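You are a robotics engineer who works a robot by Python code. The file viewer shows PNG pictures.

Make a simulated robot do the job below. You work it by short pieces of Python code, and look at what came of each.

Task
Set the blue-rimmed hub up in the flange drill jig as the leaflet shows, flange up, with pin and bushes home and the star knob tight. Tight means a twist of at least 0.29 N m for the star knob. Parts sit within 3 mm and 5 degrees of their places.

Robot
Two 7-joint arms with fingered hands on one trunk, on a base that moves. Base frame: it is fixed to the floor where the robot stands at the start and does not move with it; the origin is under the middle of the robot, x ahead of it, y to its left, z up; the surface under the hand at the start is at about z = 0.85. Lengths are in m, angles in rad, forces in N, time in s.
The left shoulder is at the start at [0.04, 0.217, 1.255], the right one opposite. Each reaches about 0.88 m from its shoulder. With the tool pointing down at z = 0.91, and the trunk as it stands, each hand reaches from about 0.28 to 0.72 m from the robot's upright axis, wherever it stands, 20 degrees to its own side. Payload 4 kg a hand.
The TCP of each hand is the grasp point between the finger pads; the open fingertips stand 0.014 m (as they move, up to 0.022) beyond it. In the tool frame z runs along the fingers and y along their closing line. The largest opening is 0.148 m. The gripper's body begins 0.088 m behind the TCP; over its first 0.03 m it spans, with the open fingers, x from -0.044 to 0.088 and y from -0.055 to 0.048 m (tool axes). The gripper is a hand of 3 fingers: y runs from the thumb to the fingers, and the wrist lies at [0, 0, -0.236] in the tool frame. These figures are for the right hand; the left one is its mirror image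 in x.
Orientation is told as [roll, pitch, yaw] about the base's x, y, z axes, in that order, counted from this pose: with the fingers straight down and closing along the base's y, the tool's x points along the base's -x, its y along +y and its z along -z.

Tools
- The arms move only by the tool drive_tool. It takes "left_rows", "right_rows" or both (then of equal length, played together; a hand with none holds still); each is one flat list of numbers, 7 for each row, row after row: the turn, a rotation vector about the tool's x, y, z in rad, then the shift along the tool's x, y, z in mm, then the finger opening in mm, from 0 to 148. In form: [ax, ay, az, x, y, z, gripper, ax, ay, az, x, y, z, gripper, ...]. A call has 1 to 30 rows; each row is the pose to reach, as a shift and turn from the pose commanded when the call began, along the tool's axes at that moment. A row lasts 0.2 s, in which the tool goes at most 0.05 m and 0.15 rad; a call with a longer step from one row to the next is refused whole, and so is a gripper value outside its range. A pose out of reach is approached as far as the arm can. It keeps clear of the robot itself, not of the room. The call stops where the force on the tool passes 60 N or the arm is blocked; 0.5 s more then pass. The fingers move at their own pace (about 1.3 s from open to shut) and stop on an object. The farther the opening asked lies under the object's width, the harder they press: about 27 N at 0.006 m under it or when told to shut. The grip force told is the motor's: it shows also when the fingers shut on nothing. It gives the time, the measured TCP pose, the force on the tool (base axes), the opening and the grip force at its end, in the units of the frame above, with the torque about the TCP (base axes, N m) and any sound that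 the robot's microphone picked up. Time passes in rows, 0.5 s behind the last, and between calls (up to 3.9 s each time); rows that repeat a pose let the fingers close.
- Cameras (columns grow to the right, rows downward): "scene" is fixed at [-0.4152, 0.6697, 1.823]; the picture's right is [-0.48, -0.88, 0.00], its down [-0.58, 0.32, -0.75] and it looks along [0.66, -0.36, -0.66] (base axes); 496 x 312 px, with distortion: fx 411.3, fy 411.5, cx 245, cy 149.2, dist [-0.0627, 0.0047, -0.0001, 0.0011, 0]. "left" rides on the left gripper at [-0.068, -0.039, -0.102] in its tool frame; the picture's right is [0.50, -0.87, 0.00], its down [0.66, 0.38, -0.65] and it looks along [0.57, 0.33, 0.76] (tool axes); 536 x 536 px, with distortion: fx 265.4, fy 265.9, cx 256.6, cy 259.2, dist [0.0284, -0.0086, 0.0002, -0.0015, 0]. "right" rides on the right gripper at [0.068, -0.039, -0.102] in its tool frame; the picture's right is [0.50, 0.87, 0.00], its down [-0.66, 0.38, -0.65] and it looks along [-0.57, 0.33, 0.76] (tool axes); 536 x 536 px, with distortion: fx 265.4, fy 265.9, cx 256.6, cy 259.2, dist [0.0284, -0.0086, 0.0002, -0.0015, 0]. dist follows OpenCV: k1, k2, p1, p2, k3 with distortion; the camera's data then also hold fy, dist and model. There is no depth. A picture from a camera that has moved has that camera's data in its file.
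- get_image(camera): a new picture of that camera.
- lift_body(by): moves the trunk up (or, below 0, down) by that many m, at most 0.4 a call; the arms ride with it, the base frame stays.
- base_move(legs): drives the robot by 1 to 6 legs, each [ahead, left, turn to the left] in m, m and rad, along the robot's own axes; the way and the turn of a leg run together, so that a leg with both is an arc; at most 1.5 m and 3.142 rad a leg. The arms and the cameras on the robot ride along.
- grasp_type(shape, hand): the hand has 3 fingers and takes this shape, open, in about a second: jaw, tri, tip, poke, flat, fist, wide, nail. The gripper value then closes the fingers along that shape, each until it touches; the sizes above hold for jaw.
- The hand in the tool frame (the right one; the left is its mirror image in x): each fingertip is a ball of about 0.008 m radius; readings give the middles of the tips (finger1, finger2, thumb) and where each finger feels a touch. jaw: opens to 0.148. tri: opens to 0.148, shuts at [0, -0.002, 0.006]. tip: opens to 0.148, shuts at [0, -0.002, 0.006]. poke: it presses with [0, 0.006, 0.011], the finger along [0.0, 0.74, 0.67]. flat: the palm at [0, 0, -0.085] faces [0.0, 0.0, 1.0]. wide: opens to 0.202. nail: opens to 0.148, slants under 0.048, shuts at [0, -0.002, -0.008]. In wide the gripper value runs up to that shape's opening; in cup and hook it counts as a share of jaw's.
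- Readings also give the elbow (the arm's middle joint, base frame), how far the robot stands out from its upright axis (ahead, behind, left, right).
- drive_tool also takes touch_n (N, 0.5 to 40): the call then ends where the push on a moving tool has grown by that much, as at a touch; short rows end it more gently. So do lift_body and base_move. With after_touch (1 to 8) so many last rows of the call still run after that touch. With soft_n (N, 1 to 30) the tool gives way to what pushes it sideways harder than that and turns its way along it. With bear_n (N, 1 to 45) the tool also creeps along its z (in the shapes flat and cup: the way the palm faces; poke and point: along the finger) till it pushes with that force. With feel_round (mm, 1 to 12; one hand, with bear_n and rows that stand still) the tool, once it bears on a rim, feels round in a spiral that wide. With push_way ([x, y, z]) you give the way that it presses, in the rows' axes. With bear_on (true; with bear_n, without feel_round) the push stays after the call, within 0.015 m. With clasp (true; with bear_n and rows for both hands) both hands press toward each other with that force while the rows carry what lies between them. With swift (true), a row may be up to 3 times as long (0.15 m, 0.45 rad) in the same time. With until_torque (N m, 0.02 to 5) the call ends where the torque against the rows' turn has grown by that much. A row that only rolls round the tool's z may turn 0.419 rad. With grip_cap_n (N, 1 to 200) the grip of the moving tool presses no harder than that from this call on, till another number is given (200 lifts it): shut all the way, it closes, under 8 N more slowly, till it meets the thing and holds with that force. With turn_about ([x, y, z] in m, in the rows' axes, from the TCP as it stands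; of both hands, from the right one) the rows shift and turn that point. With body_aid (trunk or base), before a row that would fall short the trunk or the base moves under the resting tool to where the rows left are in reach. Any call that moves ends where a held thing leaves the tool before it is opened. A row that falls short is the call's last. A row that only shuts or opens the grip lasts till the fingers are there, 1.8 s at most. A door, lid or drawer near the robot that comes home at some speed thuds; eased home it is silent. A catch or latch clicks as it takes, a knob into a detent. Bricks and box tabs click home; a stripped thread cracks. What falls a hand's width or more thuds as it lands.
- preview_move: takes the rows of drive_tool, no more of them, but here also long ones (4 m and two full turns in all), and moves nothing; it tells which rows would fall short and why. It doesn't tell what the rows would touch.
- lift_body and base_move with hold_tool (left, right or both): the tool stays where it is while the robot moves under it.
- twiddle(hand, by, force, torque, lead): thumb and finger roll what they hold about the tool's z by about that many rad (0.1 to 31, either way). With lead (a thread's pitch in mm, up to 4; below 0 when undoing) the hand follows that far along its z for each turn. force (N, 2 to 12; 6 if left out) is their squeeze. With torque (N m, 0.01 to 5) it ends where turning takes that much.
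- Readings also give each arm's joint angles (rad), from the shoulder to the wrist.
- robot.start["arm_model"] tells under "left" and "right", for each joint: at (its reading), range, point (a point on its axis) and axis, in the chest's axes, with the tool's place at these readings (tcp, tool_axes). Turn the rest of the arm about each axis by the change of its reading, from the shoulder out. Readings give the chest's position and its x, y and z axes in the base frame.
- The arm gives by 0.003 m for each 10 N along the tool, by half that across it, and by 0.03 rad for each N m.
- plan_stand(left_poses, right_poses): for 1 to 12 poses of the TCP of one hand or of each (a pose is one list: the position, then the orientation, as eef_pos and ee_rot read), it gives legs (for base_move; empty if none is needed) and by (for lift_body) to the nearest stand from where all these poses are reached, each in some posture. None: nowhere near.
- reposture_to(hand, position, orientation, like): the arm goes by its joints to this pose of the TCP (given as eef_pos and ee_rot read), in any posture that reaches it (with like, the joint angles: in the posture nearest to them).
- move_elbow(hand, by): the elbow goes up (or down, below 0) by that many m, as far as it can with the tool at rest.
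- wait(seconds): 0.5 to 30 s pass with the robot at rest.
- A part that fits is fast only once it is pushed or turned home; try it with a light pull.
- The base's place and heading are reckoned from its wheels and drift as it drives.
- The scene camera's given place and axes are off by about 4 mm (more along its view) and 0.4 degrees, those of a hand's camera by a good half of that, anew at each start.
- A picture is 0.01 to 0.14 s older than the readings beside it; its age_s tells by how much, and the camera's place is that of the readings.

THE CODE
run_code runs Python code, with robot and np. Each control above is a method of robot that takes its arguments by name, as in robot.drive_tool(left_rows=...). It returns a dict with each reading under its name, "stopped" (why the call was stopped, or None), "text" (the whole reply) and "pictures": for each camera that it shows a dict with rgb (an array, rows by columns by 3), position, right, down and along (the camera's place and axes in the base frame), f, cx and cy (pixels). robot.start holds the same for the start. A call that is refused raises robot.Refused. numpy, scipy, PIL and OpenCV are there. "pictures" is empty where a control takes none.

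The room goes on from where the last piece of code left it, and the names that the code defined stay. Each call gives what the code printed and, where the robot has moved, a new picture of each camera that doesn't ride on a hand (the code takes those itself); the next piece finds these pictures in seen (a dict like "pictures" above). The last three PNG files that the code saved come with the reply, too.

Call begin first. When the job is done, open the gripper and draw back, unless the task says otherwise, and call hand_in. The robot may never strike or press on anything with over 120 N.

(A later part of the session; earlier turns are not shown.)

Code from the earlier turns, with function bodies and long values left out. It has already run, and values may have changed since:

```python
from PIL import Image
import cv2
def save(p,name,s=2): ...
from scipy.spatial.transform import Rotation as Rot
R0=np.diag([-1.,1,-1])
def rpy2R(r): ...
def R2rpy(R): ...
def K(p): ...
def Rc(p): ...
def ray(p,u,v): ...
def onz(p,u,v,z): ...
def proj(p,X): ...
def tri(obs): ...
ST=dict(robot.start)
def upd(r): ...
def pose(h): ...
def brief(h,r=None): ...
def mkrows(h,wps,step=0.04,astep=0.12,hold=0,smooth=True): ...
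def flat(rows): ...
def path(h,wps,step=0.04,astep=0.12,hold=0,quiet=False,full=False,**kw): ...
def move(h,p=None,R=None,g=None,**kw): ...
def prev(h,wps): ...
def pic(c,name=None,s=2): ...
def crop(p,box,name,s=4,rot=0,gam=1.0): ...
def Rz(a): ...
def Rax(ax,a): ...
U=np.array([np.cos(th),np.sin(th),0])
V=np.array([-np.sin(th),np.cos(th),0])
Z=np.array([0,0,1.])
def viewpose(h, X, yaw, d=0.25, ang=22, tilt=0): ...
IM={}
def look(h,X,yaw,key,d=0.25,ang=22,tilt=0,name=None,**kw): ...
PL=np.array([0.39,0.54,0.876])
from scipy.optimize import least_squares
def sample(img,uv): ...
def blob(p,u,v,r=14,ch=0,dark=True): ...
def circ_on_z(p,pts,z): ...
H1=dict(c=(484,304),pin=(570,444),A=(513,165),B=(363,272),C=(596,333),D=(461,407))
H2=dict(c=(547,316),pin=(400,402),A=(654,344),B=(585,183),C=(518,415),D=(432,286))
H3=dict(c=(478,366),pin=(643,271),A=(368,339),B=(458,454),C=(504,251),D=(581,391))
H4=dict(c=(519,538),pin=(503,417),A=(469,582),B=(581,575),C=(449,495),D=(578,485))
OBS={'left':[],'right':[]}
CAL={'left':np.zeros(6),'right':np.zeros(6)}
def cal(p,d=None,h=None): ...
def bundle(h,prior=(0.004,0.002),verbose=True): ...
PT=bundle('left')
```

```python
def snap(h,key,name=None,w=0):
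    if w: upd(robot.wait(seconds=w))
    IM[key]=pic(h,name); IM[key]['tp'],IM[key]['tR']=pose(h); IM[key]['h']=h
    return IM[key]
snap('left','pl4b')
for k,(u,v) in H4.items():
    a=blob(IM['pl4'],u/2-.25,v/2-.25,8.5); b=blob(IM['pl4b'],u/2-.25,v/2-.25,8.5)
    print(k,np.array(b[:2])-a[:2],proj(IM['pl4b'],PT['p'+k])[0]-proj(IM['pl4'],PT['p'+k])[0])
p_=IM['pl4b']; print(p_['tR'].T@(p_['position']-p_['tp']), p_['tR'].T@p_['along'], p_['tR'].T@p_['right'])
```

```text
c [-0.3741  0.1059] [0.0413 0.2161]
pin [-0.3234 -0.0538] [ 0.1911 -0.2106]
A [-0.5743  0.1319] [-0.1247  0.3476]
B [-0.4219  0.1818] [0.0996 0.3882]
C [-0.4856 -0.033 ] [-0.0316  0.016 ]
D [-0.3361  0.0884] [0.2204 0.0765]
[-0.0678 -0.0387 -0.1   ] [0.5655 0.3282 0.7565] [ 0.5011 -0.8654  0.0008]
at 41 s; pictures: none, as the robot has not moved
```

```python
def look(h,X,yaw,key,d=0.25,ang=22,tilt=0,name=None,**kw):
    p,R=viewpose(h,X,yaw,d,ang,tilt)
    move(h,p,R,step=0.03,astep=0.11,hold=2,quiet=True,**kw)
    return snap(h,key,name,0.7)
def cpts(c,r,an,n=Z):
    n=np.array(n,float); n/=np.linalg.norm(n)
    a=np.cross(n,[0,1,0]) if abs(n[1])<0.9 else np.cross(n,[1,0,0]); a/=np.linalg.norm(a); 
    if n[2]>0.99: a=np.array([1.,0,0])-n*n[0]; a/=np.linalg.norm(a)
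    b=np.cross(n,a)
    return np.array(c)+r*(np.outer(np.cos(an),a)+np.outer(np.sin(an),b))
def edges(p,c,r,an,w=3,n=Z,thr=6,pol=0):
    img=cv2.GaussianBlur(p['rgb'].astype(float),(0,0),0.6)
    uv=proj(p,cpts(c,r,an,n)); t=proj(p,cpts(c,r,an+0.01,n))-uv; t/=np.linalg.norm(t,axis=1)[:,None]
    nn=np.c_[t[:,1],-t[:,0]]; o=proj(p,cpts(c,r*1.05,an,n))-uv; nn*=np.sign((o*nn).sum(1))[:,None]
    ss=np.arange(-w-.5,w+.51,0.25); out=[]
    for a,q,m in zip(an,uv,nn):
        pts=q+np.outer(ss,m); s=np.array([sample(img[:,:,k],pts) for k in range(3)]).T
        d=s[4:]-s[:-4]
        g=np.linalg.norm(d,axis=1) if pol==0 else pol*d.sum(1)/1.732
        i=g.argmax()
        if g[i]>thr and 0<i<len(g)-1:
            lo=max(0,i-5);hi=min(len(g),i+6); ww=np.clip(g[lo:hi]-0.6*g[i],0,None)
            out.append((a,*(q+m*(ss[2:-2][lo:hi]@ww/ww.sum())),*m))
    return np.array(out)
def fitcirc(ps,c,r,free='xyzr',w=(3,2,1.5),rng=None,n=Z,pol=0,thr=6,verbose=True):
    x=np.r_[c,r].astype(float); idx=['xyzr'.index(k) for k in free]
    for wi in w:
        E=[]
        for j,p in enumerate(ps):
            if rng is None: an=np.linspace(0,2*np.pi,72,endpoint=False)
            else:
                d=p['position']-x[:3]; a0=np.arctan2(d[1],d[0]); an=np.concatenate([a0+np.radians(np.arange(a,b+1,4)) for a,b in rng])
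            E.append(edges(p,x[:3],x[3],an,wi,n,thr,pol))
        def f(q):
            y=x.copy(); y[idx]=q
            return np.concatenate([((proj(p,cpts(y[:3],y[3],e[:,0],n))-e[:,1:3])*e[:,3:5]).sum(1) for p,e in zip(ps,E) if len(e)])
        s=least_squares(f,x[idx],x_scale=1e-3,loss='cauchy',f_scale=0.4); x[idx]=s.x
    if verbose: print('circle',x,'n',[len(e) for e in E],'med res',np.median(abs(s.fun)).round(2))
    return x
def overlay(p,box,name,circs=(),pts=(),s=6,rot=0,gam=1.0,lines=()):
    a=(p['rgb'].astype(float)/255)**gam*255
    im=Image.fromarray(a.astype(np.uint8)).crop(box); im=np.array(im.resize((int(im.width*s),int(im.height*s)),Image.BICUBIC))
    T=lambda uv:((uv+0.5-np.array(box[:2]))*s)
    for c in circs:
        uv=T(proj(p,cpts(c[:3],c[3],np.linspace(0,2*np.pi,48),c[4:7] if len(c)>4 else Z)))
        for q in uv: cv2.circle(im,(int(q[0]),int(q[1])),2,(255,255,0),-1)
    for X in pts:
        q=T(proj(p,X))[0]; cv2.drawMarker(im,(int(q[0]),int(q[1])),(0,255,255),cv2.MARKER_CROSS,14,1)
    for a,b in lines:
        for q in T(proj(p,np.linspace(a,b,20))): cv2.circle(im,(int(q[0]),int(q[1])),2,(0,255,0),-1)
    im=Image.fromarray(im)
    if rot: im=im.rotate(rot,expand=True)
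    if name: im.save(name)
    return im
def boxat(p,X,r):
    u,v=proj(p,X)[0]; return (int(u-r),int(v-r),int(u+r),int(v+r))
def side(ims,name):
    W=sum(i.width for i in ims); H=max(i.height for i in ims); o=Image.new('RGB',(W,H)); x=0
    for i in ims: o.paste(i,(x,0)); x+=i.width
    o.save(name)
hs=[cal(IM[k]) for k in ['h1','h2']]
c1=fitcirc(hs,[0.677,0.398,0.918],0.019,w=(5,3,2))
c2=fitcirc(hs,c1[:3],0.030,w=(3,2,1.5))
c3=fitcirc(hs,[c1[0],c1[1],0.866],0.042,free='zr',rng=[(-110,110)],w=(4,2,1.5))
c4=fitcirc(hs,[c1[0],c1[1],0.862],0.055,free='zr',rng=[(-120,120)],w=(4,2,1.5))
side([overlay(p_,boxat(p_,c1[:3]-[0,0,.03],75),None,[c1,c2,c3,c4],s=5) for p_ in hs],'a.png')
JG=np.array([0.435,0.14,0.93])
move('left',[0.42,0.30,1.07],Rz(0)@R0,step=0.03,quiet=True)
look('left',JG,30,'j1',d=0.24,ang=22,name='b.png')
look('left',JG,120,'j2',d=0.24,ang=22,name='c.png')
```

```text
circle [0.68   0.3983 0.9146 0.0221] n [72, 70] med res 0.3
circle [0.6801 0.3984 0.9149 0.0332] n [56, 60] med res 0.15
circle [0.68   0.3983 0.8726 0.0415] n [41, 31] med res 0.52
circle [0.68   0.3983 0.8565 0.0582] n [59, 57] med res 0.32
at 50 s; pictures: scene, a.png, b.png, c.png
```

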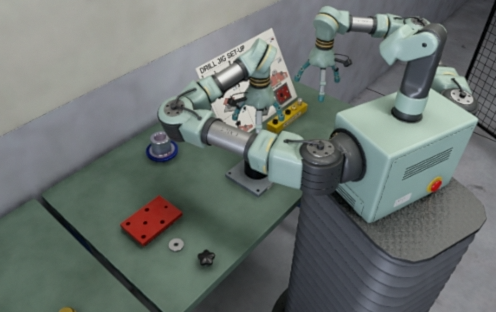

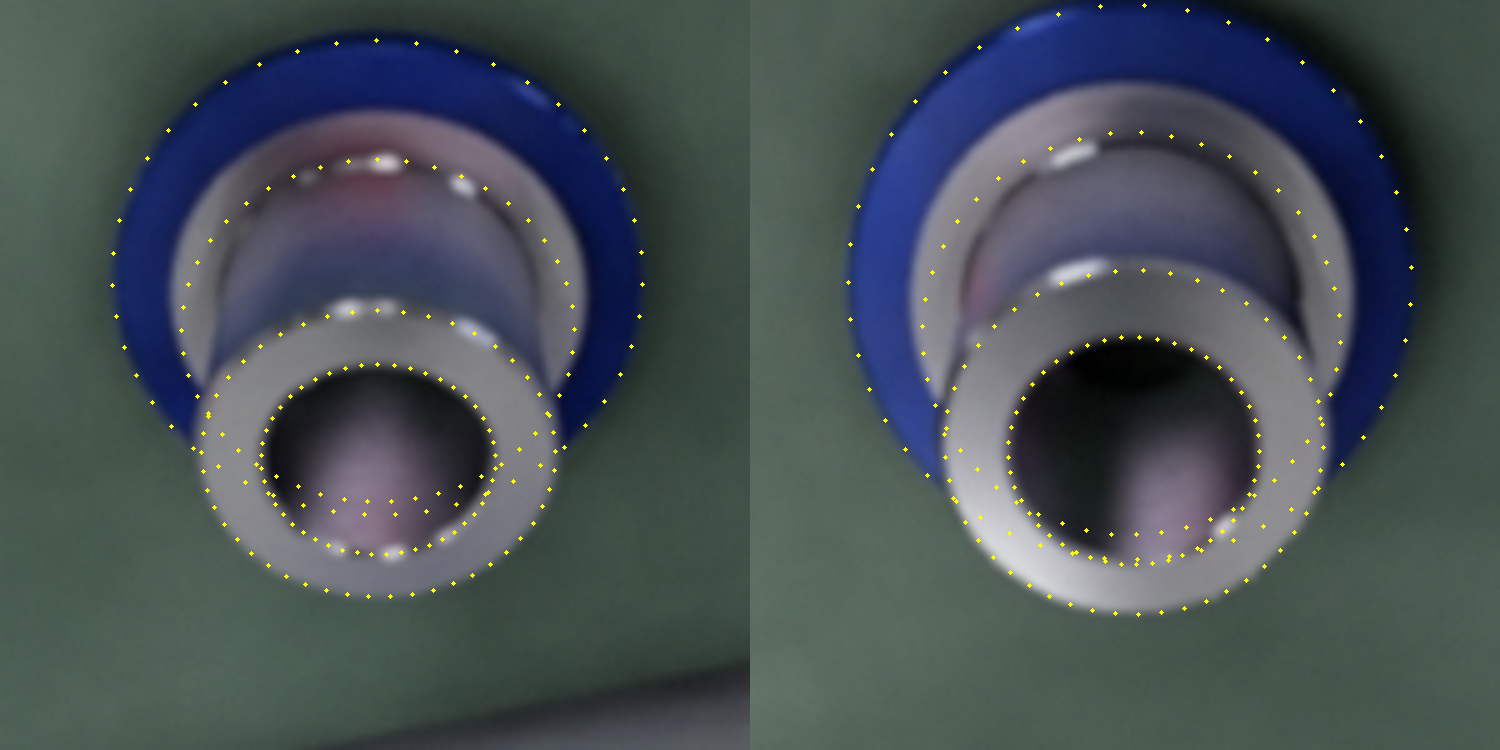

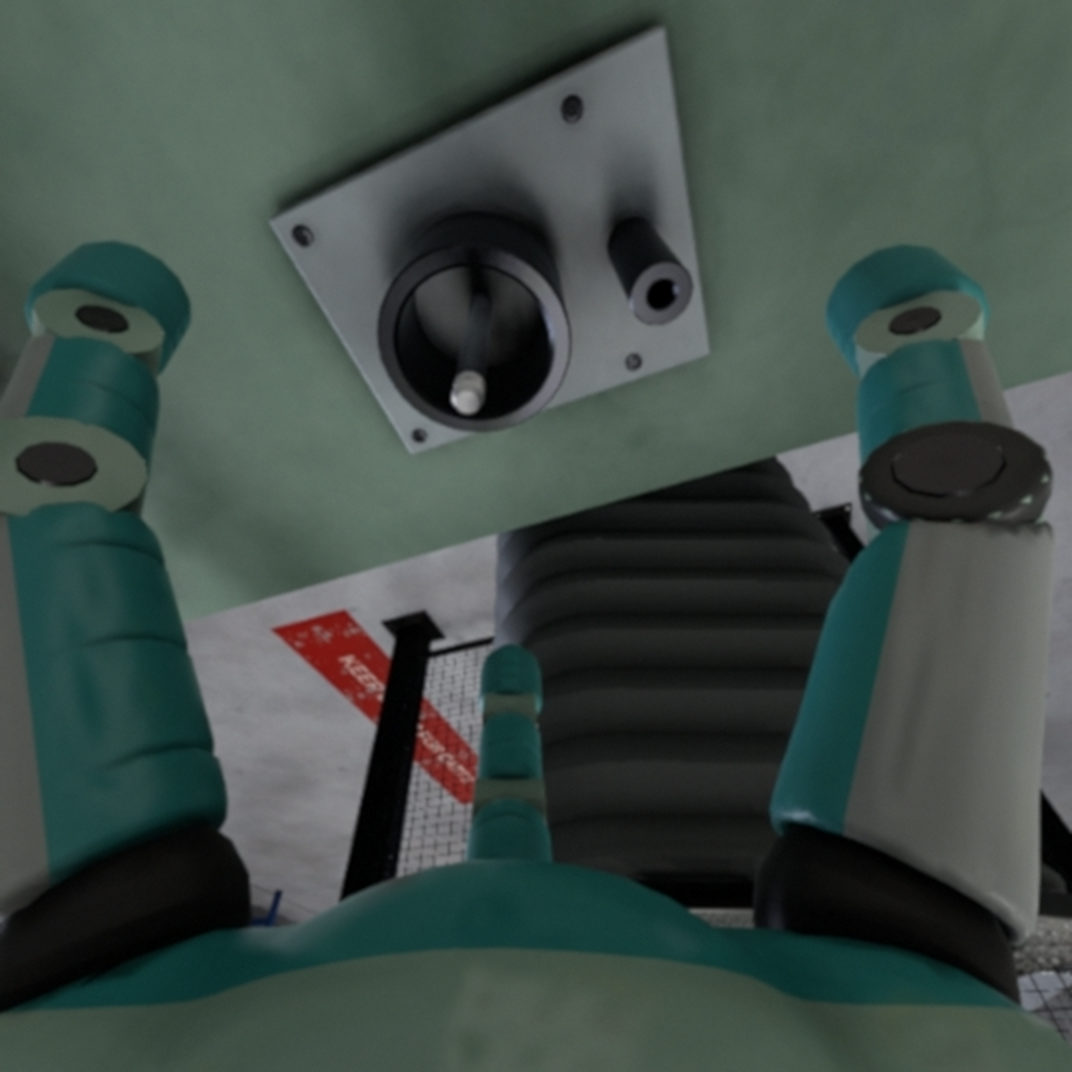

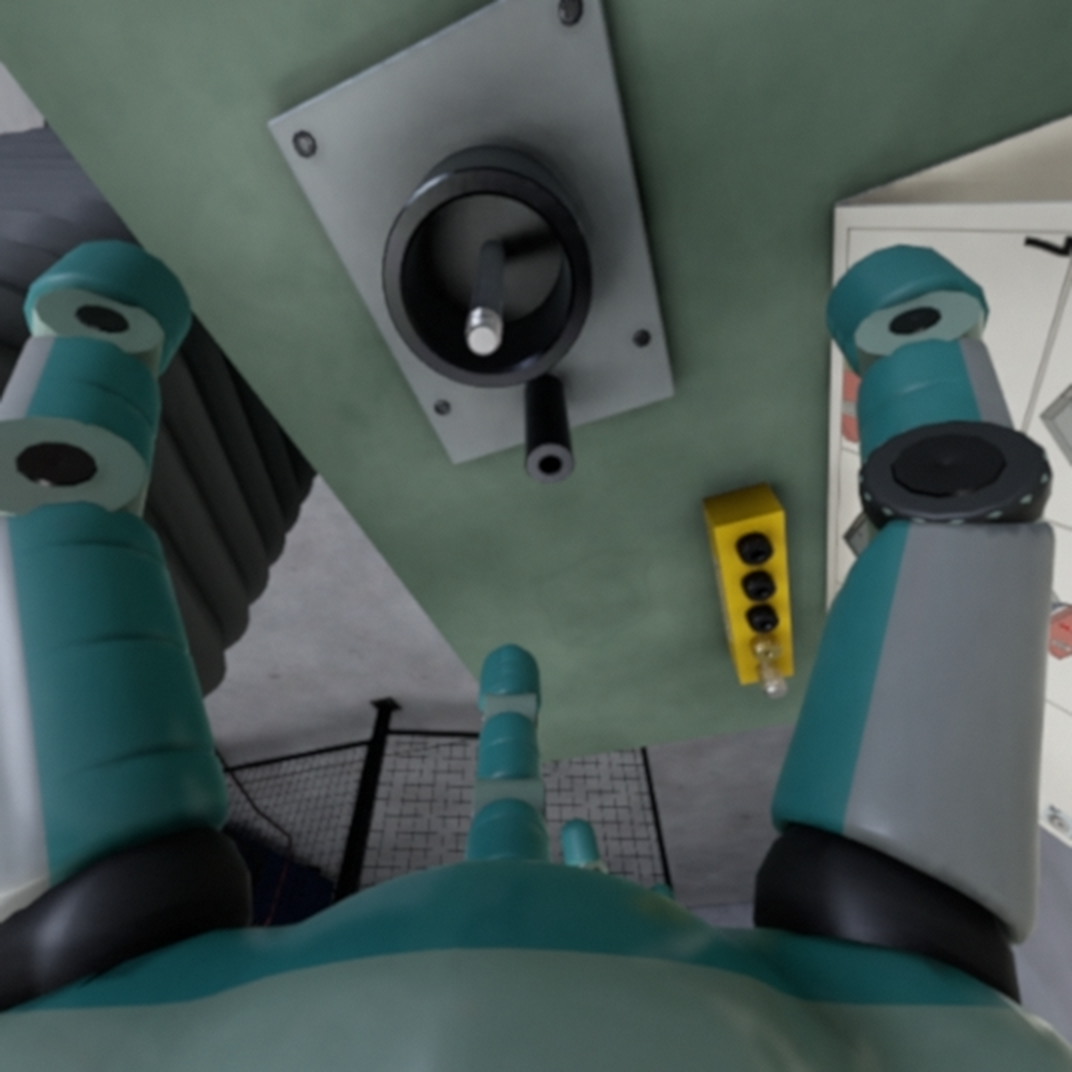

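```python
look('left',JG,210,'j3',d=0.24,ang=22)
move('left',[0.52,0.45,1.07],Rz(170)@R0,step=0.03,quiet=True)
move('right',[0.48,-0.05,1.08],Rz(0)@R0,step=0.03,quiet=True)
look('right',JG,0,'k1',d=0.24,ang=22)
look('right',JG,80,'k2',d=0.24,ang=22)
look('right',JG,160,'k3',d=0.24,ang=22)
print(ST['right_joint angles'])
look('right',JG,240,'k4',d=0.24,ang=22)
print(ST['right_joint angles'])
side([overlay(IM[k],(100,0,420,300),None,s=2.5) for k in ['j3','k1']],'a.png')
side([overlay(IM[k],(100,0,420,300),None,s=2.5) for k in ['k2','k3']],'b.png')
side([overlay(IM[k],(100,0,420,300),None,s=2.5) for k in ['k4']],'c.png')
```

```text
[1.868, -0.133, -1.672, 1.48, -1.812, 1.754, -0.18]
[1.927, -0.168, -1.731, 1.478, -1.709, 1.676, -1.541]
at 75 s; pictures: scene, a.png, b.png, c.png
```

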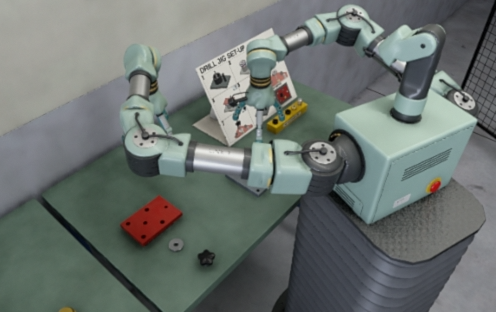

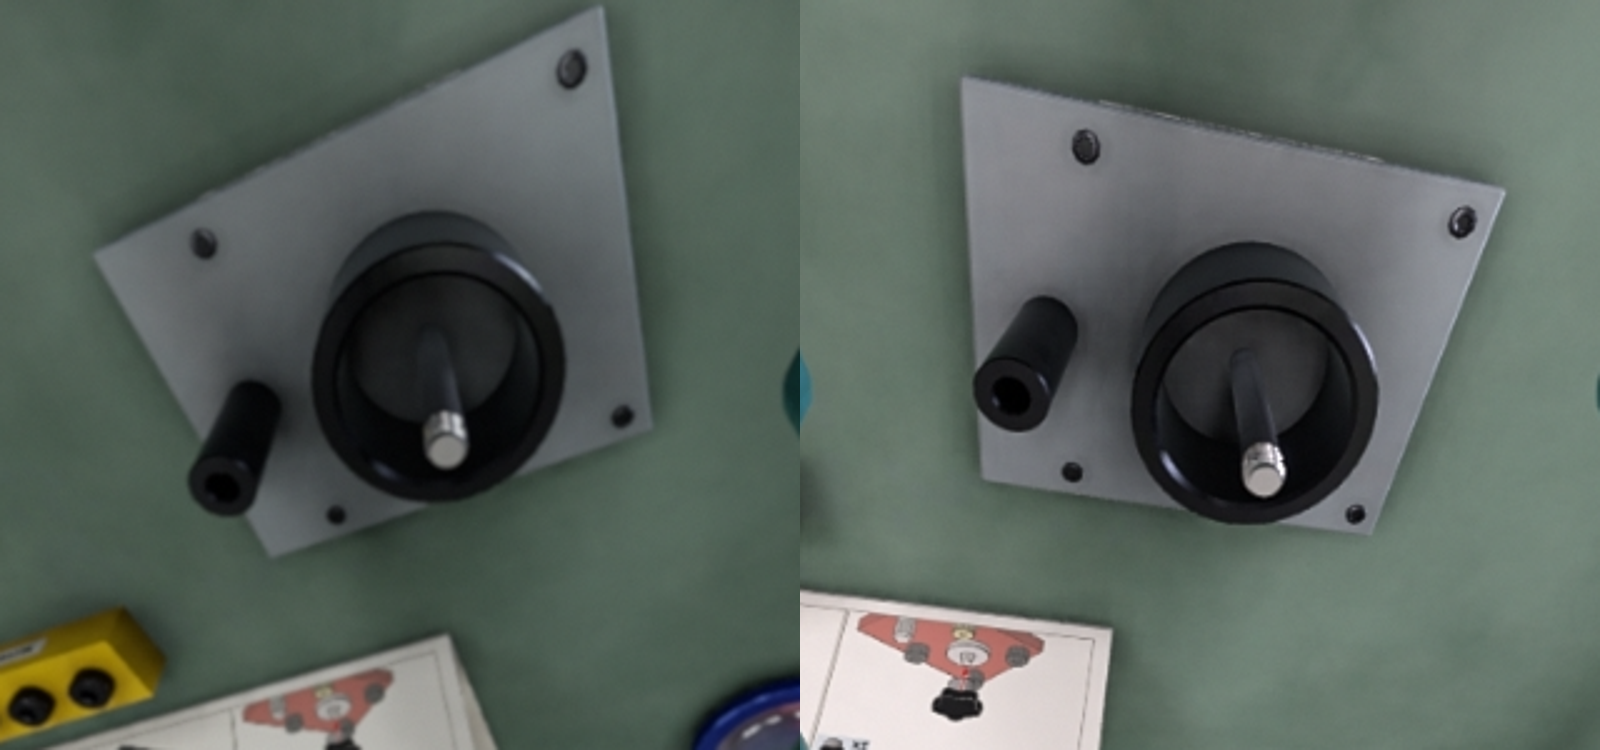

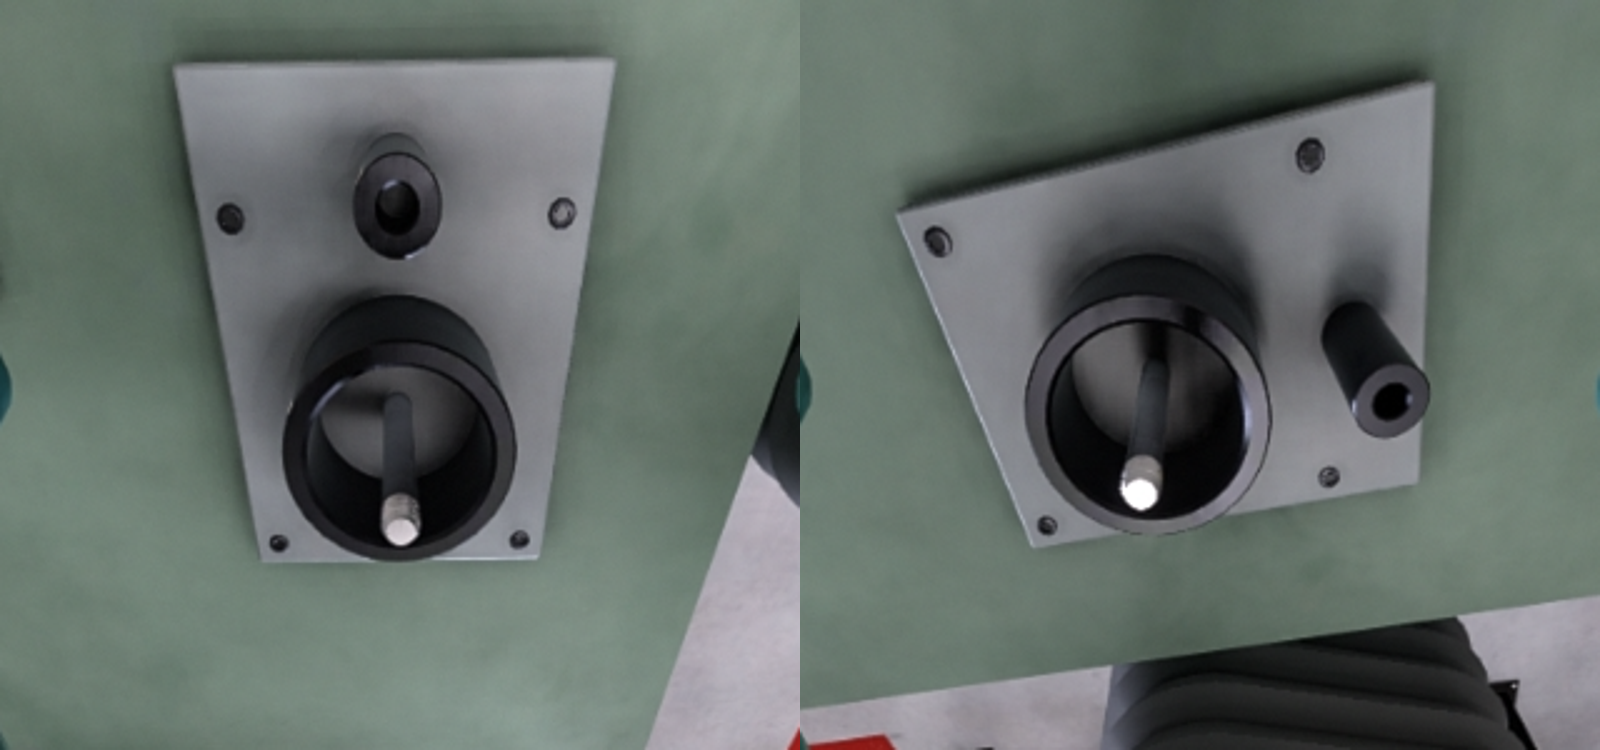

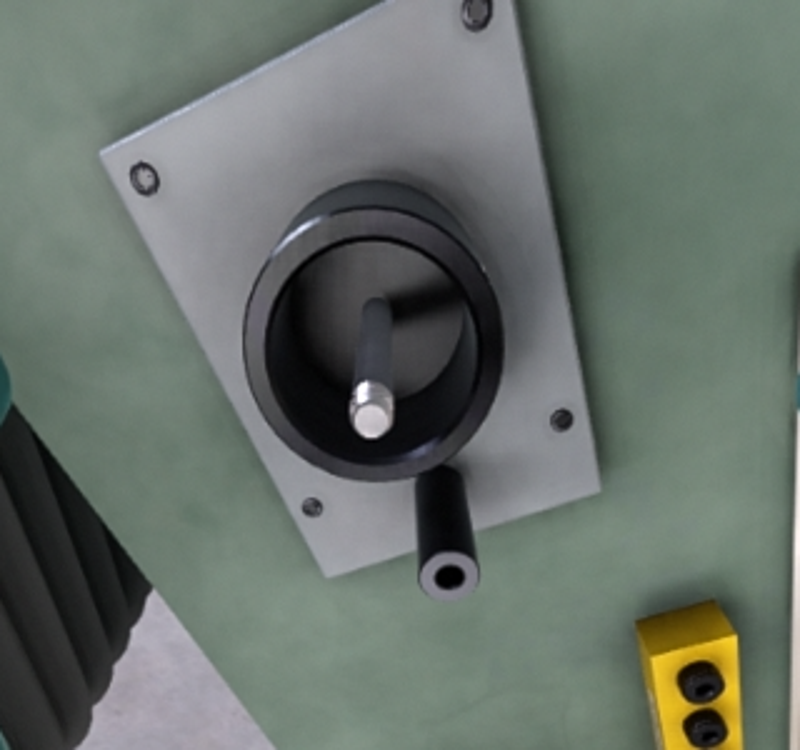

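```python
def cv(x,y,off=0): return ((x-off)/2.5+100-.5,y/2.5-.5)
def h2(x,y): return (x/2-.5,y/2-.5)
# screws: FL front-left, FR front-right, BL, BR ; stud top ; post hole
raw={'j1':dict(BL=h2(303,236),BR=h2(572,108),FL=h2(419,436),FR=h2(633,362),st=h2(466,402),po=h2(663,293)),
'j2':dict(FL=h2(305,144),BR=h2(642,338),FR=h2(443,408),st=h2(483,340),po=h2(549,464)),
'j3':dict(FL=cv(571,68),FR=cv(204,244),BL=cv(623,415),BR=cv(336,514),st=cv(446,453),po=cv(222,486)),
'k1':dict(FL=cv(1462,221,800),FR=cv(1086,147,800),BL=cv(1355,514,800),BR=cv(1072,471,800),st=cv(1266,481,800),po=cv(1011,394,800)),
'k2':dict(BR=cv(230,218),FR=cv(562,213),BL=cv(278,542),FL=cv(519,539),st=cv(402,531),po=cv(397,206)),
'k3':dict(BL=cv(937,242,800),BR=cv(1310,156,800),FL=cv(1046,525,800),FR=cv(1329,477,800),st=cv(1140,492,800),po=cv(1391,401,800)),
'k4':dict(FL=cv(145,178),BR=cv(561,419),FR=cv(312,507),st=cv(371,419),po=cv(449,576))}
for key,d in raw.items():
    for n,(u,v) in d.items():
        if n in('FL','FR','BL','BR'):
            rr=5.5+ (300-v)/300*5.5
            a=blob(IM[key],u,v,rr,ch=None)
            if np.hypot(a[0]-u,a[1]-v)<1.0: u,v=a[:2]
            else: print('keep',key,n,a[0]-u,a[1]-v)
        OBS[IM[key]['h']].append((key,n,u,v))
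PTL=bundle('left'); PTR=bundle('right')
for n in ['FL','FR','BL','BR','st','po']: print(n,PTL[n],PTR[n])
for k in PTL:
    if k[0]=='p': print(k,PTL[k])
```

```text
j1 [ 0.1 -0. ] [0.21 0.04]
j2 [-0.54 -0.58] [0.24 0.1 ]
j3 [-0.4   0.46] [0.36 0.27]
pl1 [-0.22  0.03] [0.15 0.04]
pl2 [0.58 0.04] [0.15 0.05]
pl3 [ 0.61 -0.05] [0.13 0.07]
pl4 [-0.17 -0.01] [0.07 0.06]
d [ 0.0012 -0.0067  0.0031  0.003  -0.0008 -0.0007] sd [0.0029 0.0021 0.0018 0.0005 0.0014 0.0016]
k1 [ 0.23 -0.43] [0.15 0.19]
k2 [-0.61 -0.15] [0.25 0.13]
k3 [-0.19  0.56] [0.1  0.28]
k4 [0.68 0.11] [0.08 0.07]
d [ 0.0004 -0.0006  0.0006 -0.0015 -0.0024 -0.0022] sd [0.0032 0.0028 0.0032 0.0006 0.0025 0.0024]
FL [0.346  0.2017 0.86  ] [0.3437 0.2015 0.8537]
FR [0.3946 0.0718 0.8602] [0.394  0.0688 0.8547]
BL [0.4609 0.2451 0.8588] [0.4613 0.2459 0.8536]
BR [0.5094 0.1141 0.8595] [0.5111 0.113  0.8538]
st [0.4279 0.158  0.9681] [0.4272 0.1574 0.9621]
po [0.4559 0.0807 0.9323] [0.4568 0.0788 0.9282]
pA [0.4028 0.604  0.8733]
pB [0.3359 0.579  0.8735]
pC [0.4275 0.5372 0.8734]
pD [0.3607 0.5123 0.8736]
pc [0.3818 0.5581 0.8736]
po [0.4559 0.0807 0.9323]
ppin [0.41   0.4818 0.8735]
at 75 s; pictures: none, as the robot has not moved
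```

```python
def addjig(key,ref):
    p_=cal(IM[key]); 
    for n in ['FL','FR','BL','BR']:
        u,v=proj(p_,ref[n])[0]
        if not(20<u<516 and 12<v<400) or (v>115 and not 120<u<400) or (v>315 and 232<u<282): continue
        o,d=ray(p_,u,v)
        # occlusion by nest or post
        t=np.linspace(0,np.linalg.norm(ref[n]-o),300); Q=o+np.outer(t,d)
        if ((np.linalg.norm(Q[:,:2]-ref['st'][:2],axis=1)<0.052)&(Q[:,2]<0.925)).any() or ((np.linalg.norm(Q[:,:2]-ref['po'][:2],axis=1)<0.02)&(Q[:,2]<0.94)).any(): continue
        rr=np.abs(proj(p_,cpts(ref[n],0.0075,np.linspace(0,6.28,12)))-[u,v]).max()
        a=blob(IM[key],u,v,rr,ch=None); a=blob(IM[key],a[0],a[1],rr,ch=None)
        print(key,n,np.round([a[0]-u,a[1]-v],2))
        if np.hypot(a[0]-u,a[1]-v)<5: OBS[IM[key]['h']].append((key,n,a[0],a[1]))
look('right',JG,170,'k5',d=0.36,ang=12); addjig('k5',PTR)
look('right',JG,90,'k6',d=0.32,ang=42); addjig('k6',PTR)
look('right',JG,10,'k7',d=0.30,ang=42); addjig('k7',PTR)
look('right',JG,10,'k8',d=0.33,ang=10); addjig('k8',PTR)
RK=np.array([0.627,-0.097,0.89])
look('right',RK-0.0*U,0,'r1',d=0.27,ang=35)
side([overlay(IM[k],(100,0,420,400),None,s=2) for k in ['k5','k6']],'a.png')
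side([overlay(IM[k],(100,0,420,400),None,s=2) for k in ['k7','k8']],'b.png')
crop(IM['r1'],(120,150,400,300),'c.png',5,180)
PTR=bundle('right'); print(PTR)
```

```text
k5 FL [ 1.36 -0.69]
k5 FR [ 0.26 -0.85]
k5 BL [1.92 1.09]
k5 BR [0.2  0.42]
k6 FR [-1.2   3.61]
k6 BL [0.19 2.54]
k6 BR [-0.09  4.23]
k7 FL [-1.26  3.48]
k7 FR [-0.13  3.78]
k8 FL [-1.19 -1.54]
k8 BL [-0.76 -1.97]
k8 BR [-0.36 -1.99]
k1 [ 0.16 -0.49] [0.23 0.2 ]
k2 [-0.65 -0.21] [0.31 0.19]
k3 [-0.09  0.74] [0.28 0.22]
k4 [0.68 0.32] [0.1  0.15]
k5 [-0.52 -0.44] [0.07 0.2 ]
k6 [ 0.18 -0.1 ] [0.09 0.15]
k7 [-0.02  0.04] [0.08 0.14]
k8 [0.49 0.26] [0.17 0.09]
d [ 0.006   0.0015 -0.0028 -0.0015  0.0018  0.0012] sd [0.0017 0.0015 0.0016 0.0004 0.0015 0.0017]
{'BL': array([0.4596, 0.241 , 0.866 ]), 'BR': array([0.5079, 0.1142, 0.8662]), 'FL': array([0.3472, 0.1984, 0.8656]), 'FR': array([0.396 , 0.0716, 0.8664]), 'po': array([0.456 , 0.0817, 0.938 ]), 'st': array([0.4275, 0.1565, 0.9708])}
at 93 s; pictures: scene, a.png, b.png, c.png
```

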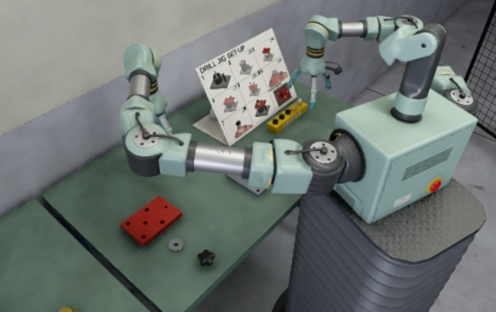

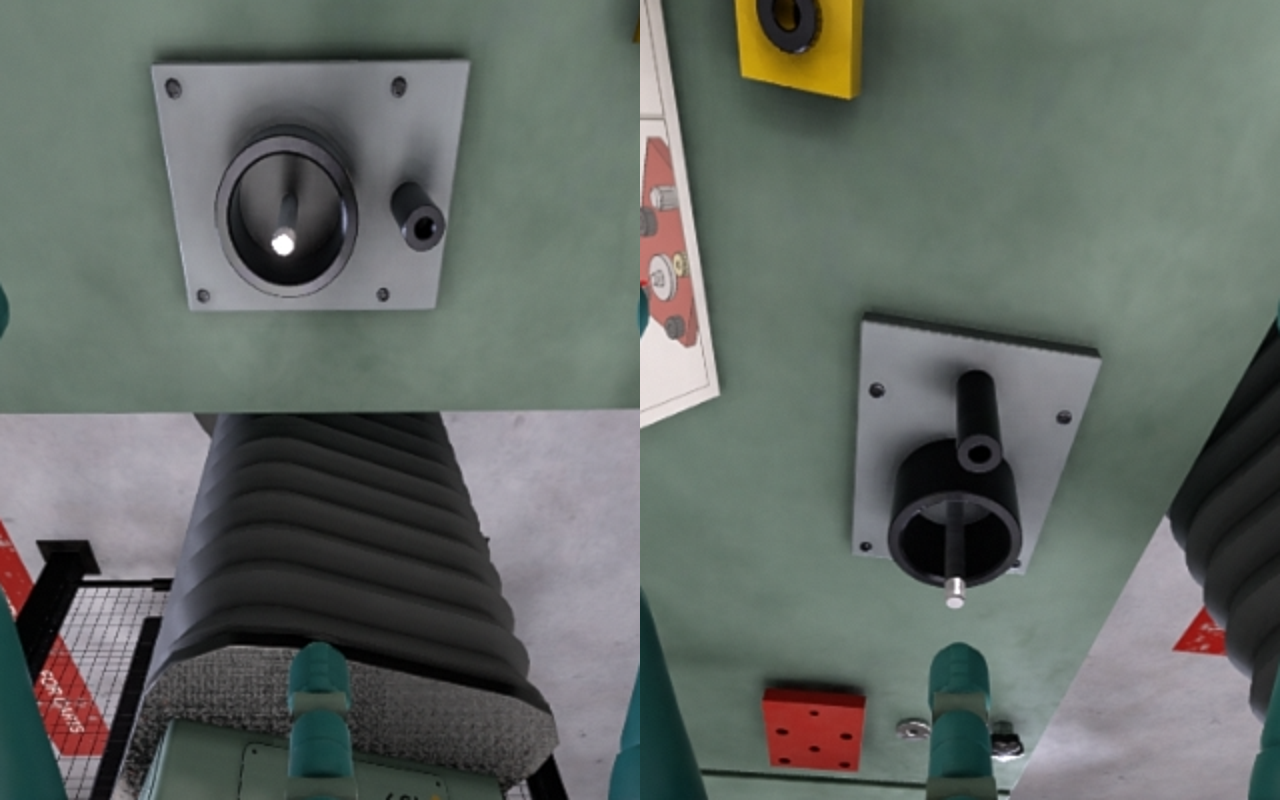

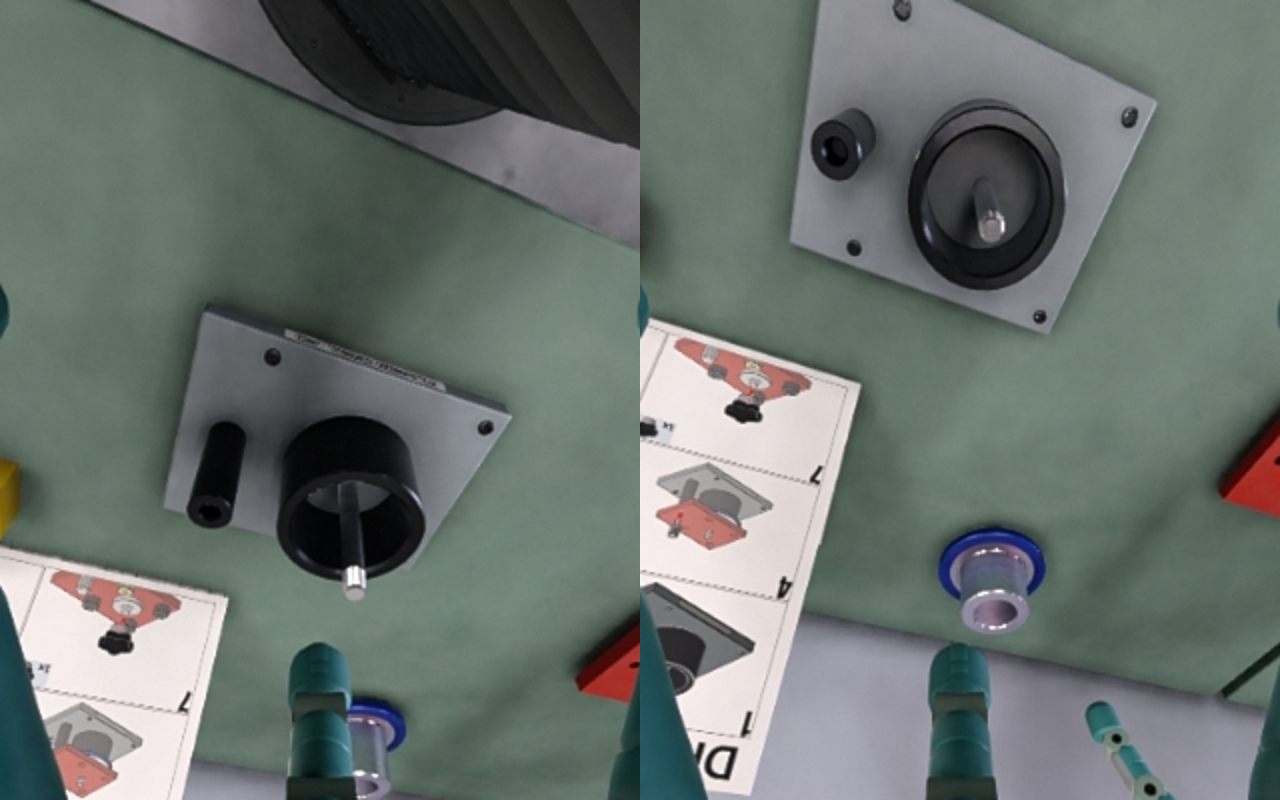

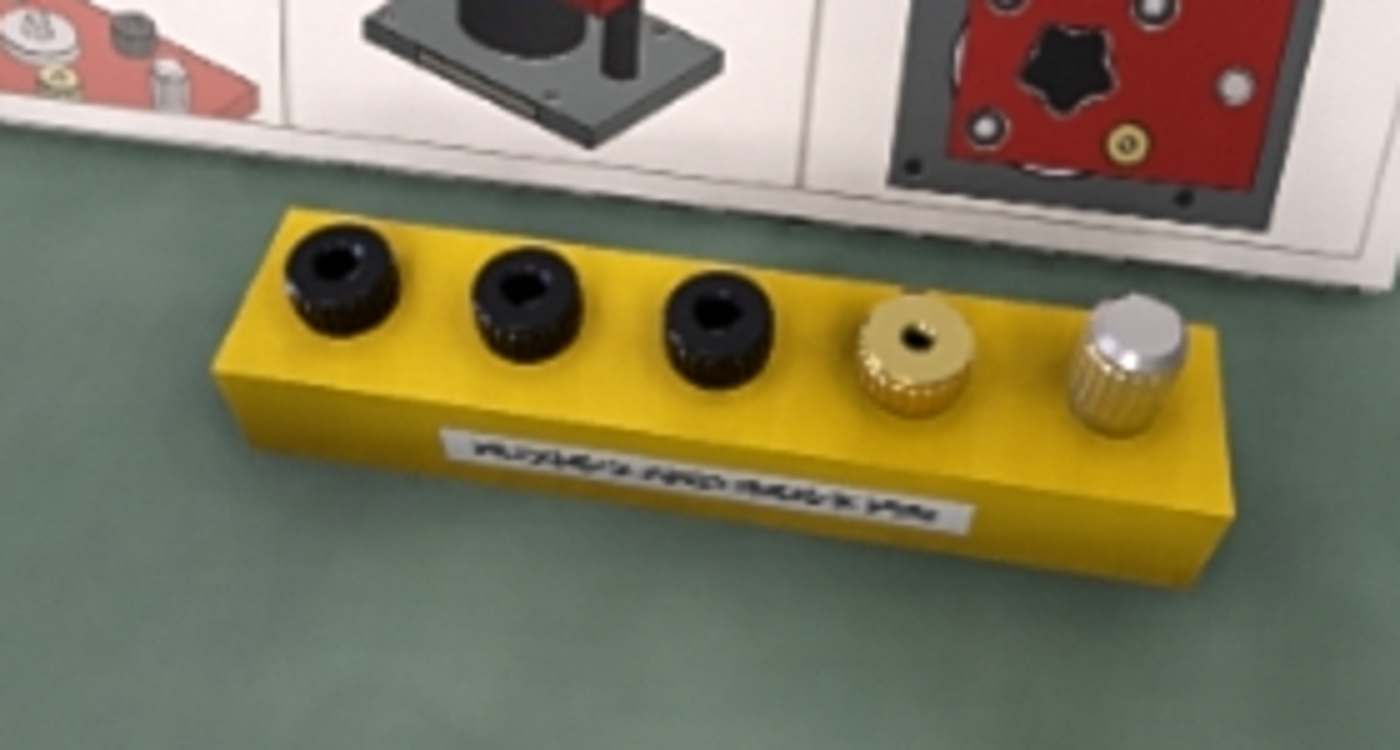

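```python
def joint(verbose=True):
    obs=OBS['left']+OBS['right']; names=sorted({o[1] for o in obs}); keys=sorted({o[0] for o in obs})
    X0=[tri([(cal(IM[o[0]]),o[2],o[3]) for o in obs if o[1]==n])[0] for n in names]
    nk=len(keys); grp={k:[o for o in obs if o[0]==k] for k in keys}
    def f(x):
        D={'left':x[:6],'right':x[6:12]}; E=x[12:12+6*nk].reshape(-1,6); X=x[12+6*nk:].reshape(-1,3); res=[]
        for i,k in enumerate(keys):
            c=cal(IM[k],D[IM[k]['h']]+E[i])
            res.append(((proj(c,X[[names.index(o[1]) for o in grp[k]]])-np.array([o[2:4] for o in grp[k]]))/0.25).ravel())
        pr=np.array([.004]*3+[.002]*3)
        return np.r_[np.concatenate(res),x[:6]/pr,x[6:12]/pr,(E/np.array([.0015]*3+[.0005]*3)).ravel()]
    s=least_squares(f,np.r_[CAL['left'],CAL['right'],np.zeros(6*nk),np.ravel(X0)],x_scale=1e-3,loss='soft_l1',f_scale=2)
    CAL['left']=s.x[:6]; CAL['right']=s.x[6:12]
    E=s.x[12:12+6*nk].reshape(-1,6)
    for i,k in enumerate(keys): IM[k]['e']=E[i]
    cov=np.linalg.inv(s.jac.T@s.jac); sd=np.sqrt(np.diag(cov))
    print(CAL,'sd',sd[:12],'rms',(s.fun[:2*len(obs)]*.25).std())
    return dict(zip(names,s.x[12+6*nk:].reshape(-1,3)))
def C(key):
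    p=IM[key]; return cal(p,CAL[p['h']]+p.get('e',0))
PT=joint()
for k,v in PT.items(): print(k,v)
js=[C(k) for k in ['j1','j2','j3','k1','k2','k3','k4','k5','k6','k7']]
no=fitcirc(js,[*PT['st'][:2],0.92],0.043,rng=[(100,260)],w=(5,3,2))
ni=fitcirc(js,no[:3],0.035,free='r',w=(3,2,1.5),thr=3)
pt=fitcirc(js,PT['po'],0.012,rng=[(100,260)],w=(3,2))
ph=fitcirc(js,PT['po'],0.005,w=(2,1.5),thr=3)
side([overlay(p_,boxat(p_,no[:3]-V*0.02,85),None,[no,ni,pt,ph],[PT['st']],s=4,gam=0.6) for p_ in [js[0],js[5]]],'a.png')
hs=[C(k) for k in ['h1','h2']]
c1=fitcirc(hs,[0.679,0.398,0.916],0.022,w=(5,3,2))
c2=fitcirc(hs,c1[:3],0.033,w=(3,2,1.5))
c3=fitcirc(hs,[c1[0],c1[1],0.863],0.045,free='zr',rng=[(-110,110)],w=(5,2,1.5))
c4=fitcirc(hs,[c1[0],c1[1],0.862],0.058,free='zr',rng=[(-120,120)],w=(4,2,1.5))
```

```text
{'left': array([-0.0039, -0.001 , -0.0017,  0.0018, -0.0007, -0.0002]), 'right': array([ 0.0019,  0.    ,  0.0001, -0.0014,  0.0007,  0.0003])} sd [0.0018 0.0019 0.0021 0.0005 0.0011 0.0012 0.0017 0.0018 0.002  0.0004 0.0011 0.0012] rms 0.12036549030121113
BL [0.4599 0.2417 0.8657]
BR [0.5081 0.1143 0.8658]
FL [0.3474 0.1991 0.8657]
FR [0.3958 0.0718 0.8661]
pA [0.402  0.6031 0.8767]
pB [0.3362 0.578  0.877 ]
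pC [0.427  0.5372 0.8767]
pD [0.3612 0.5122 0.8768]
pc [0.3817 0.5576 0.8769]
po [0.456  0.0814 0.9368]
ppin [0.4101 0.4824 0.8767]
st [0.4278 0.1569 0.9702]
circle [0.4276 0.1566 0.9219 0.043 ] n [40, 41, 41, 41, 41, 40, 41, 41, 37, 39] med res 0.18
circle [0.4276 0.1566 0.9219 0.0359] n [54, 50, 49, 50, 57, 65, 60, 62, 54, 35] med res 0.31
circle [0.4559 0.0819 0.9377 0.012 ] n [41, 21, 41, 41, 41, 41, 41, 41, 40, 41] med res 0.19
circle [0.456  0.082  0.9386 0.0058] n [63, 72, 67, 72, 69, 72, 72, 72, 72, 71] med res 0.23
circle [0.6798 0.3984 0.9176 0.0218] n [72, 71] med res 0.22
circle [0.6798 0.3986 0.9161 0.0339] n [62, 65] med res 0.24
circle [0.6798 0.3984 0.8625 0.045 ] n [56, 56] med res 0.13
circle [0.6798 0.3984 0.8605 0.0575] n [58, 53] med res 0.23
at 93 s; pictures: a.png
```

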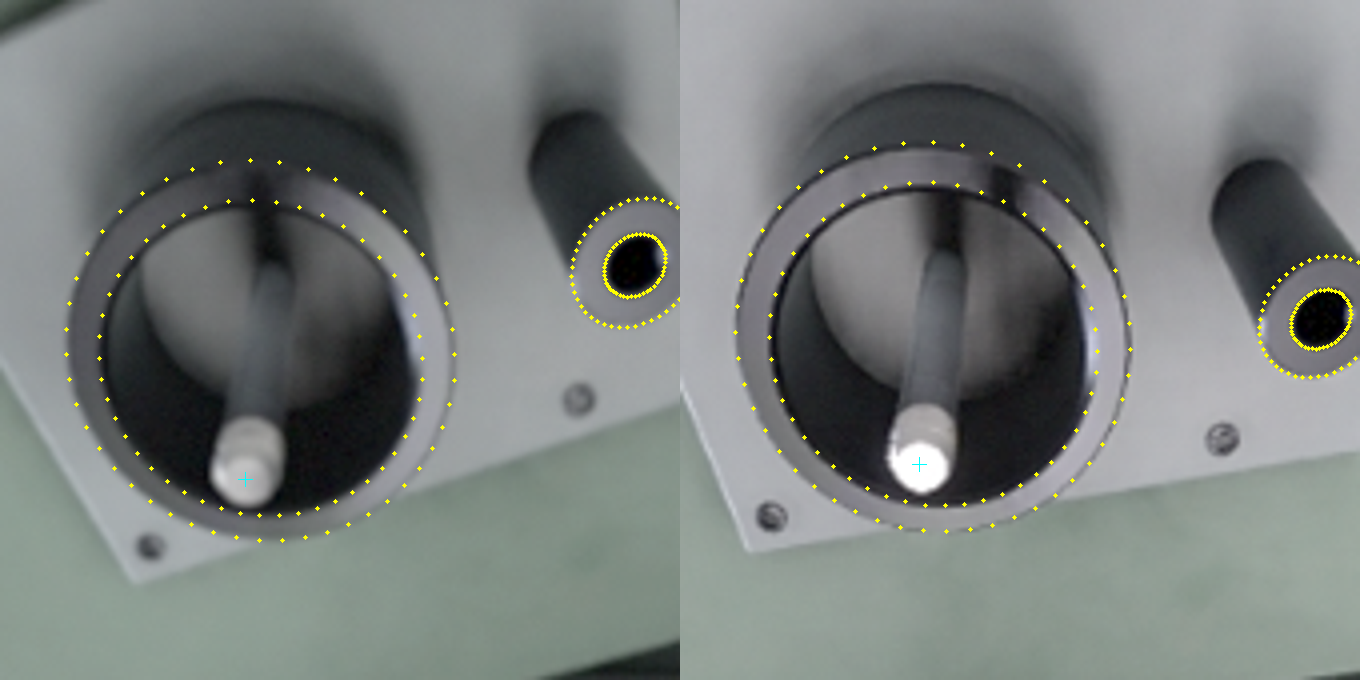

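```python
NEST=np.array([0.4277,0.1567,0.922]); POST=np.array([0.456,0.0817,0.938]); HUB=np.array([0.6798,0.3985,0.917])
print(ST['left_joint angles'],ST['right_joint angles'])
HO=np.array([0.45,0.10,1.13])
for yl in [60,120,150,180]:
    print('left',yl); prev('left',[(HO+[0,0.1,0],Rax([1,0,0],-90)@Rz(yl)@R0,None),(HO,None,None)])
for yr in [0,30,60,120]:
    print('right',yr); prev('right',[(HO+[0,-0.15,0],Rax([1,0,0],90)@Rz(yr)@R0,None),(HO+[0,-0.05,0],None,None)])
```

```text
[1.759, 1.112, -1.513, 1.515, -2.314, 2.255, 0.993] [1.717, 0.51, -1.669, 1.607, -2.039, 1.864, 2.066]
left 60
every row is in reach
left fingertips at the last pose, as now bent (base frame): [[0.451, 0.094, 1.047], [0.38, 0.093, 1.17], [0.522, 0.094, 1.17]]
left 120
every row is in reach
left fingertips at the last pose, as now bent (base frame): [[0.38, 0.093, 1.088], [0.451, 0.093, 1.211], [0.522, 0.094, 1.088]]
left 150
every row is in reach
left fingertips at the last pose, as now bent (base frame): [[0.369, 0.093, 1.129], [0.492, 0.094, 1.2], [0.492, 0.094, 1.058]]
left 180
every row is in reach
left fingertips at the last pose, as now bent (base frame): [[0.38, 0.093, 1.17], [0.522, 0.094, 1.17], [0.451, 0.094, 1.047]]
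right 0
every row is in reach
right fingertips at the last pose, as now bent (base frame): [[0.378, 0.055, 1.171], [0.52, 0.055, 1.171], [0.449, 0.055, 1.048]]
right 30
every row is in reach
right fingertips at the last pose, as now bent (base frame): [[0.367, 0.055, 1.13], [0.49, 0.055, 1.201], [0.49, 0.055, 1.059]]
right 60
every row is in reach
right fingertips at the last pose, as now bent (base frame): [[0.378, 0.055, 1.089], [0.449, 0.055, 1.212], [0.52, 0.055, 1.089]]
right 120
every row is in reach
right fingertips at the last pose, as now bent (base frame): [[0.449, 0.055, 1.048], [0.378, 0.055, 1.171], [0.52, 0.055, 1.171]]
at 93 s; pictures: scene
```

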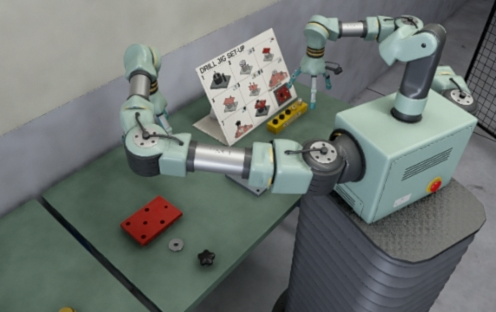

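```python
RH=Rax([1,0,0],90)@Rz(0)@R0
move('right',[0.45,-0.10,1.12],RH,step=0.03,astep=0.1,hold=1)
print(ST['right_joint angles'],ST['right_elbow'])
move('left',[0.45,0.10,1.09],Rz(180)@R0,step=0.03,astep=0.1,hold=1)
ims=[]
for g in [116,68,20]:
    move('left',g=g,hold=2,quiet=True); print(g,ST['left_width'],ST['left_fingertips'])
    p_=snap('right','t',w=0.5); ims.append(overlay(cal(p_),(130,0,390,300),None,s=2))
side(ims,'a.png')
```

```text
right t 97.2 pos [ 0.4497 -0.1011  1.1212] rot [ 1.567 -0.004  0.   ] F [-0.2, -0.1, 0.1] T [-0.01, 0.02, -0.01] w 0.1482 gf 0.0 stop: None
[0.696, 0.958, -0.663, 2.007, -0.918, 0.984, 1.71] [0.232, -0.5048, 1.0526]
left t 101.1 pos [0.4511 0.1009 1.0899] rot [ 0.001  0.    -3.134] F [-0.4, -0.2, -0.1] T [-0.03, 0.01, 0.01] w 0.1477 gf 0.0 stop: None
116 0.1111 [[-0.0564, 0.0319, 0.0059], [0.056, 0.0325, 0.006], [0.0, -0.0658, 0.0059]]
68 0.0683 [[-0.0361, 0.0211, 0.005], [0.0364, 0.0213, 0.0044], [-0.0002, -0.0418, 0.006]]
20 0.0197 [[-0.0154, 0.0087, 0.0049], [0.016, 0.0084, 0.0063], [0.0, -0.0173, 0.0059]]
at 108 s; pictures: scene, a.png
```

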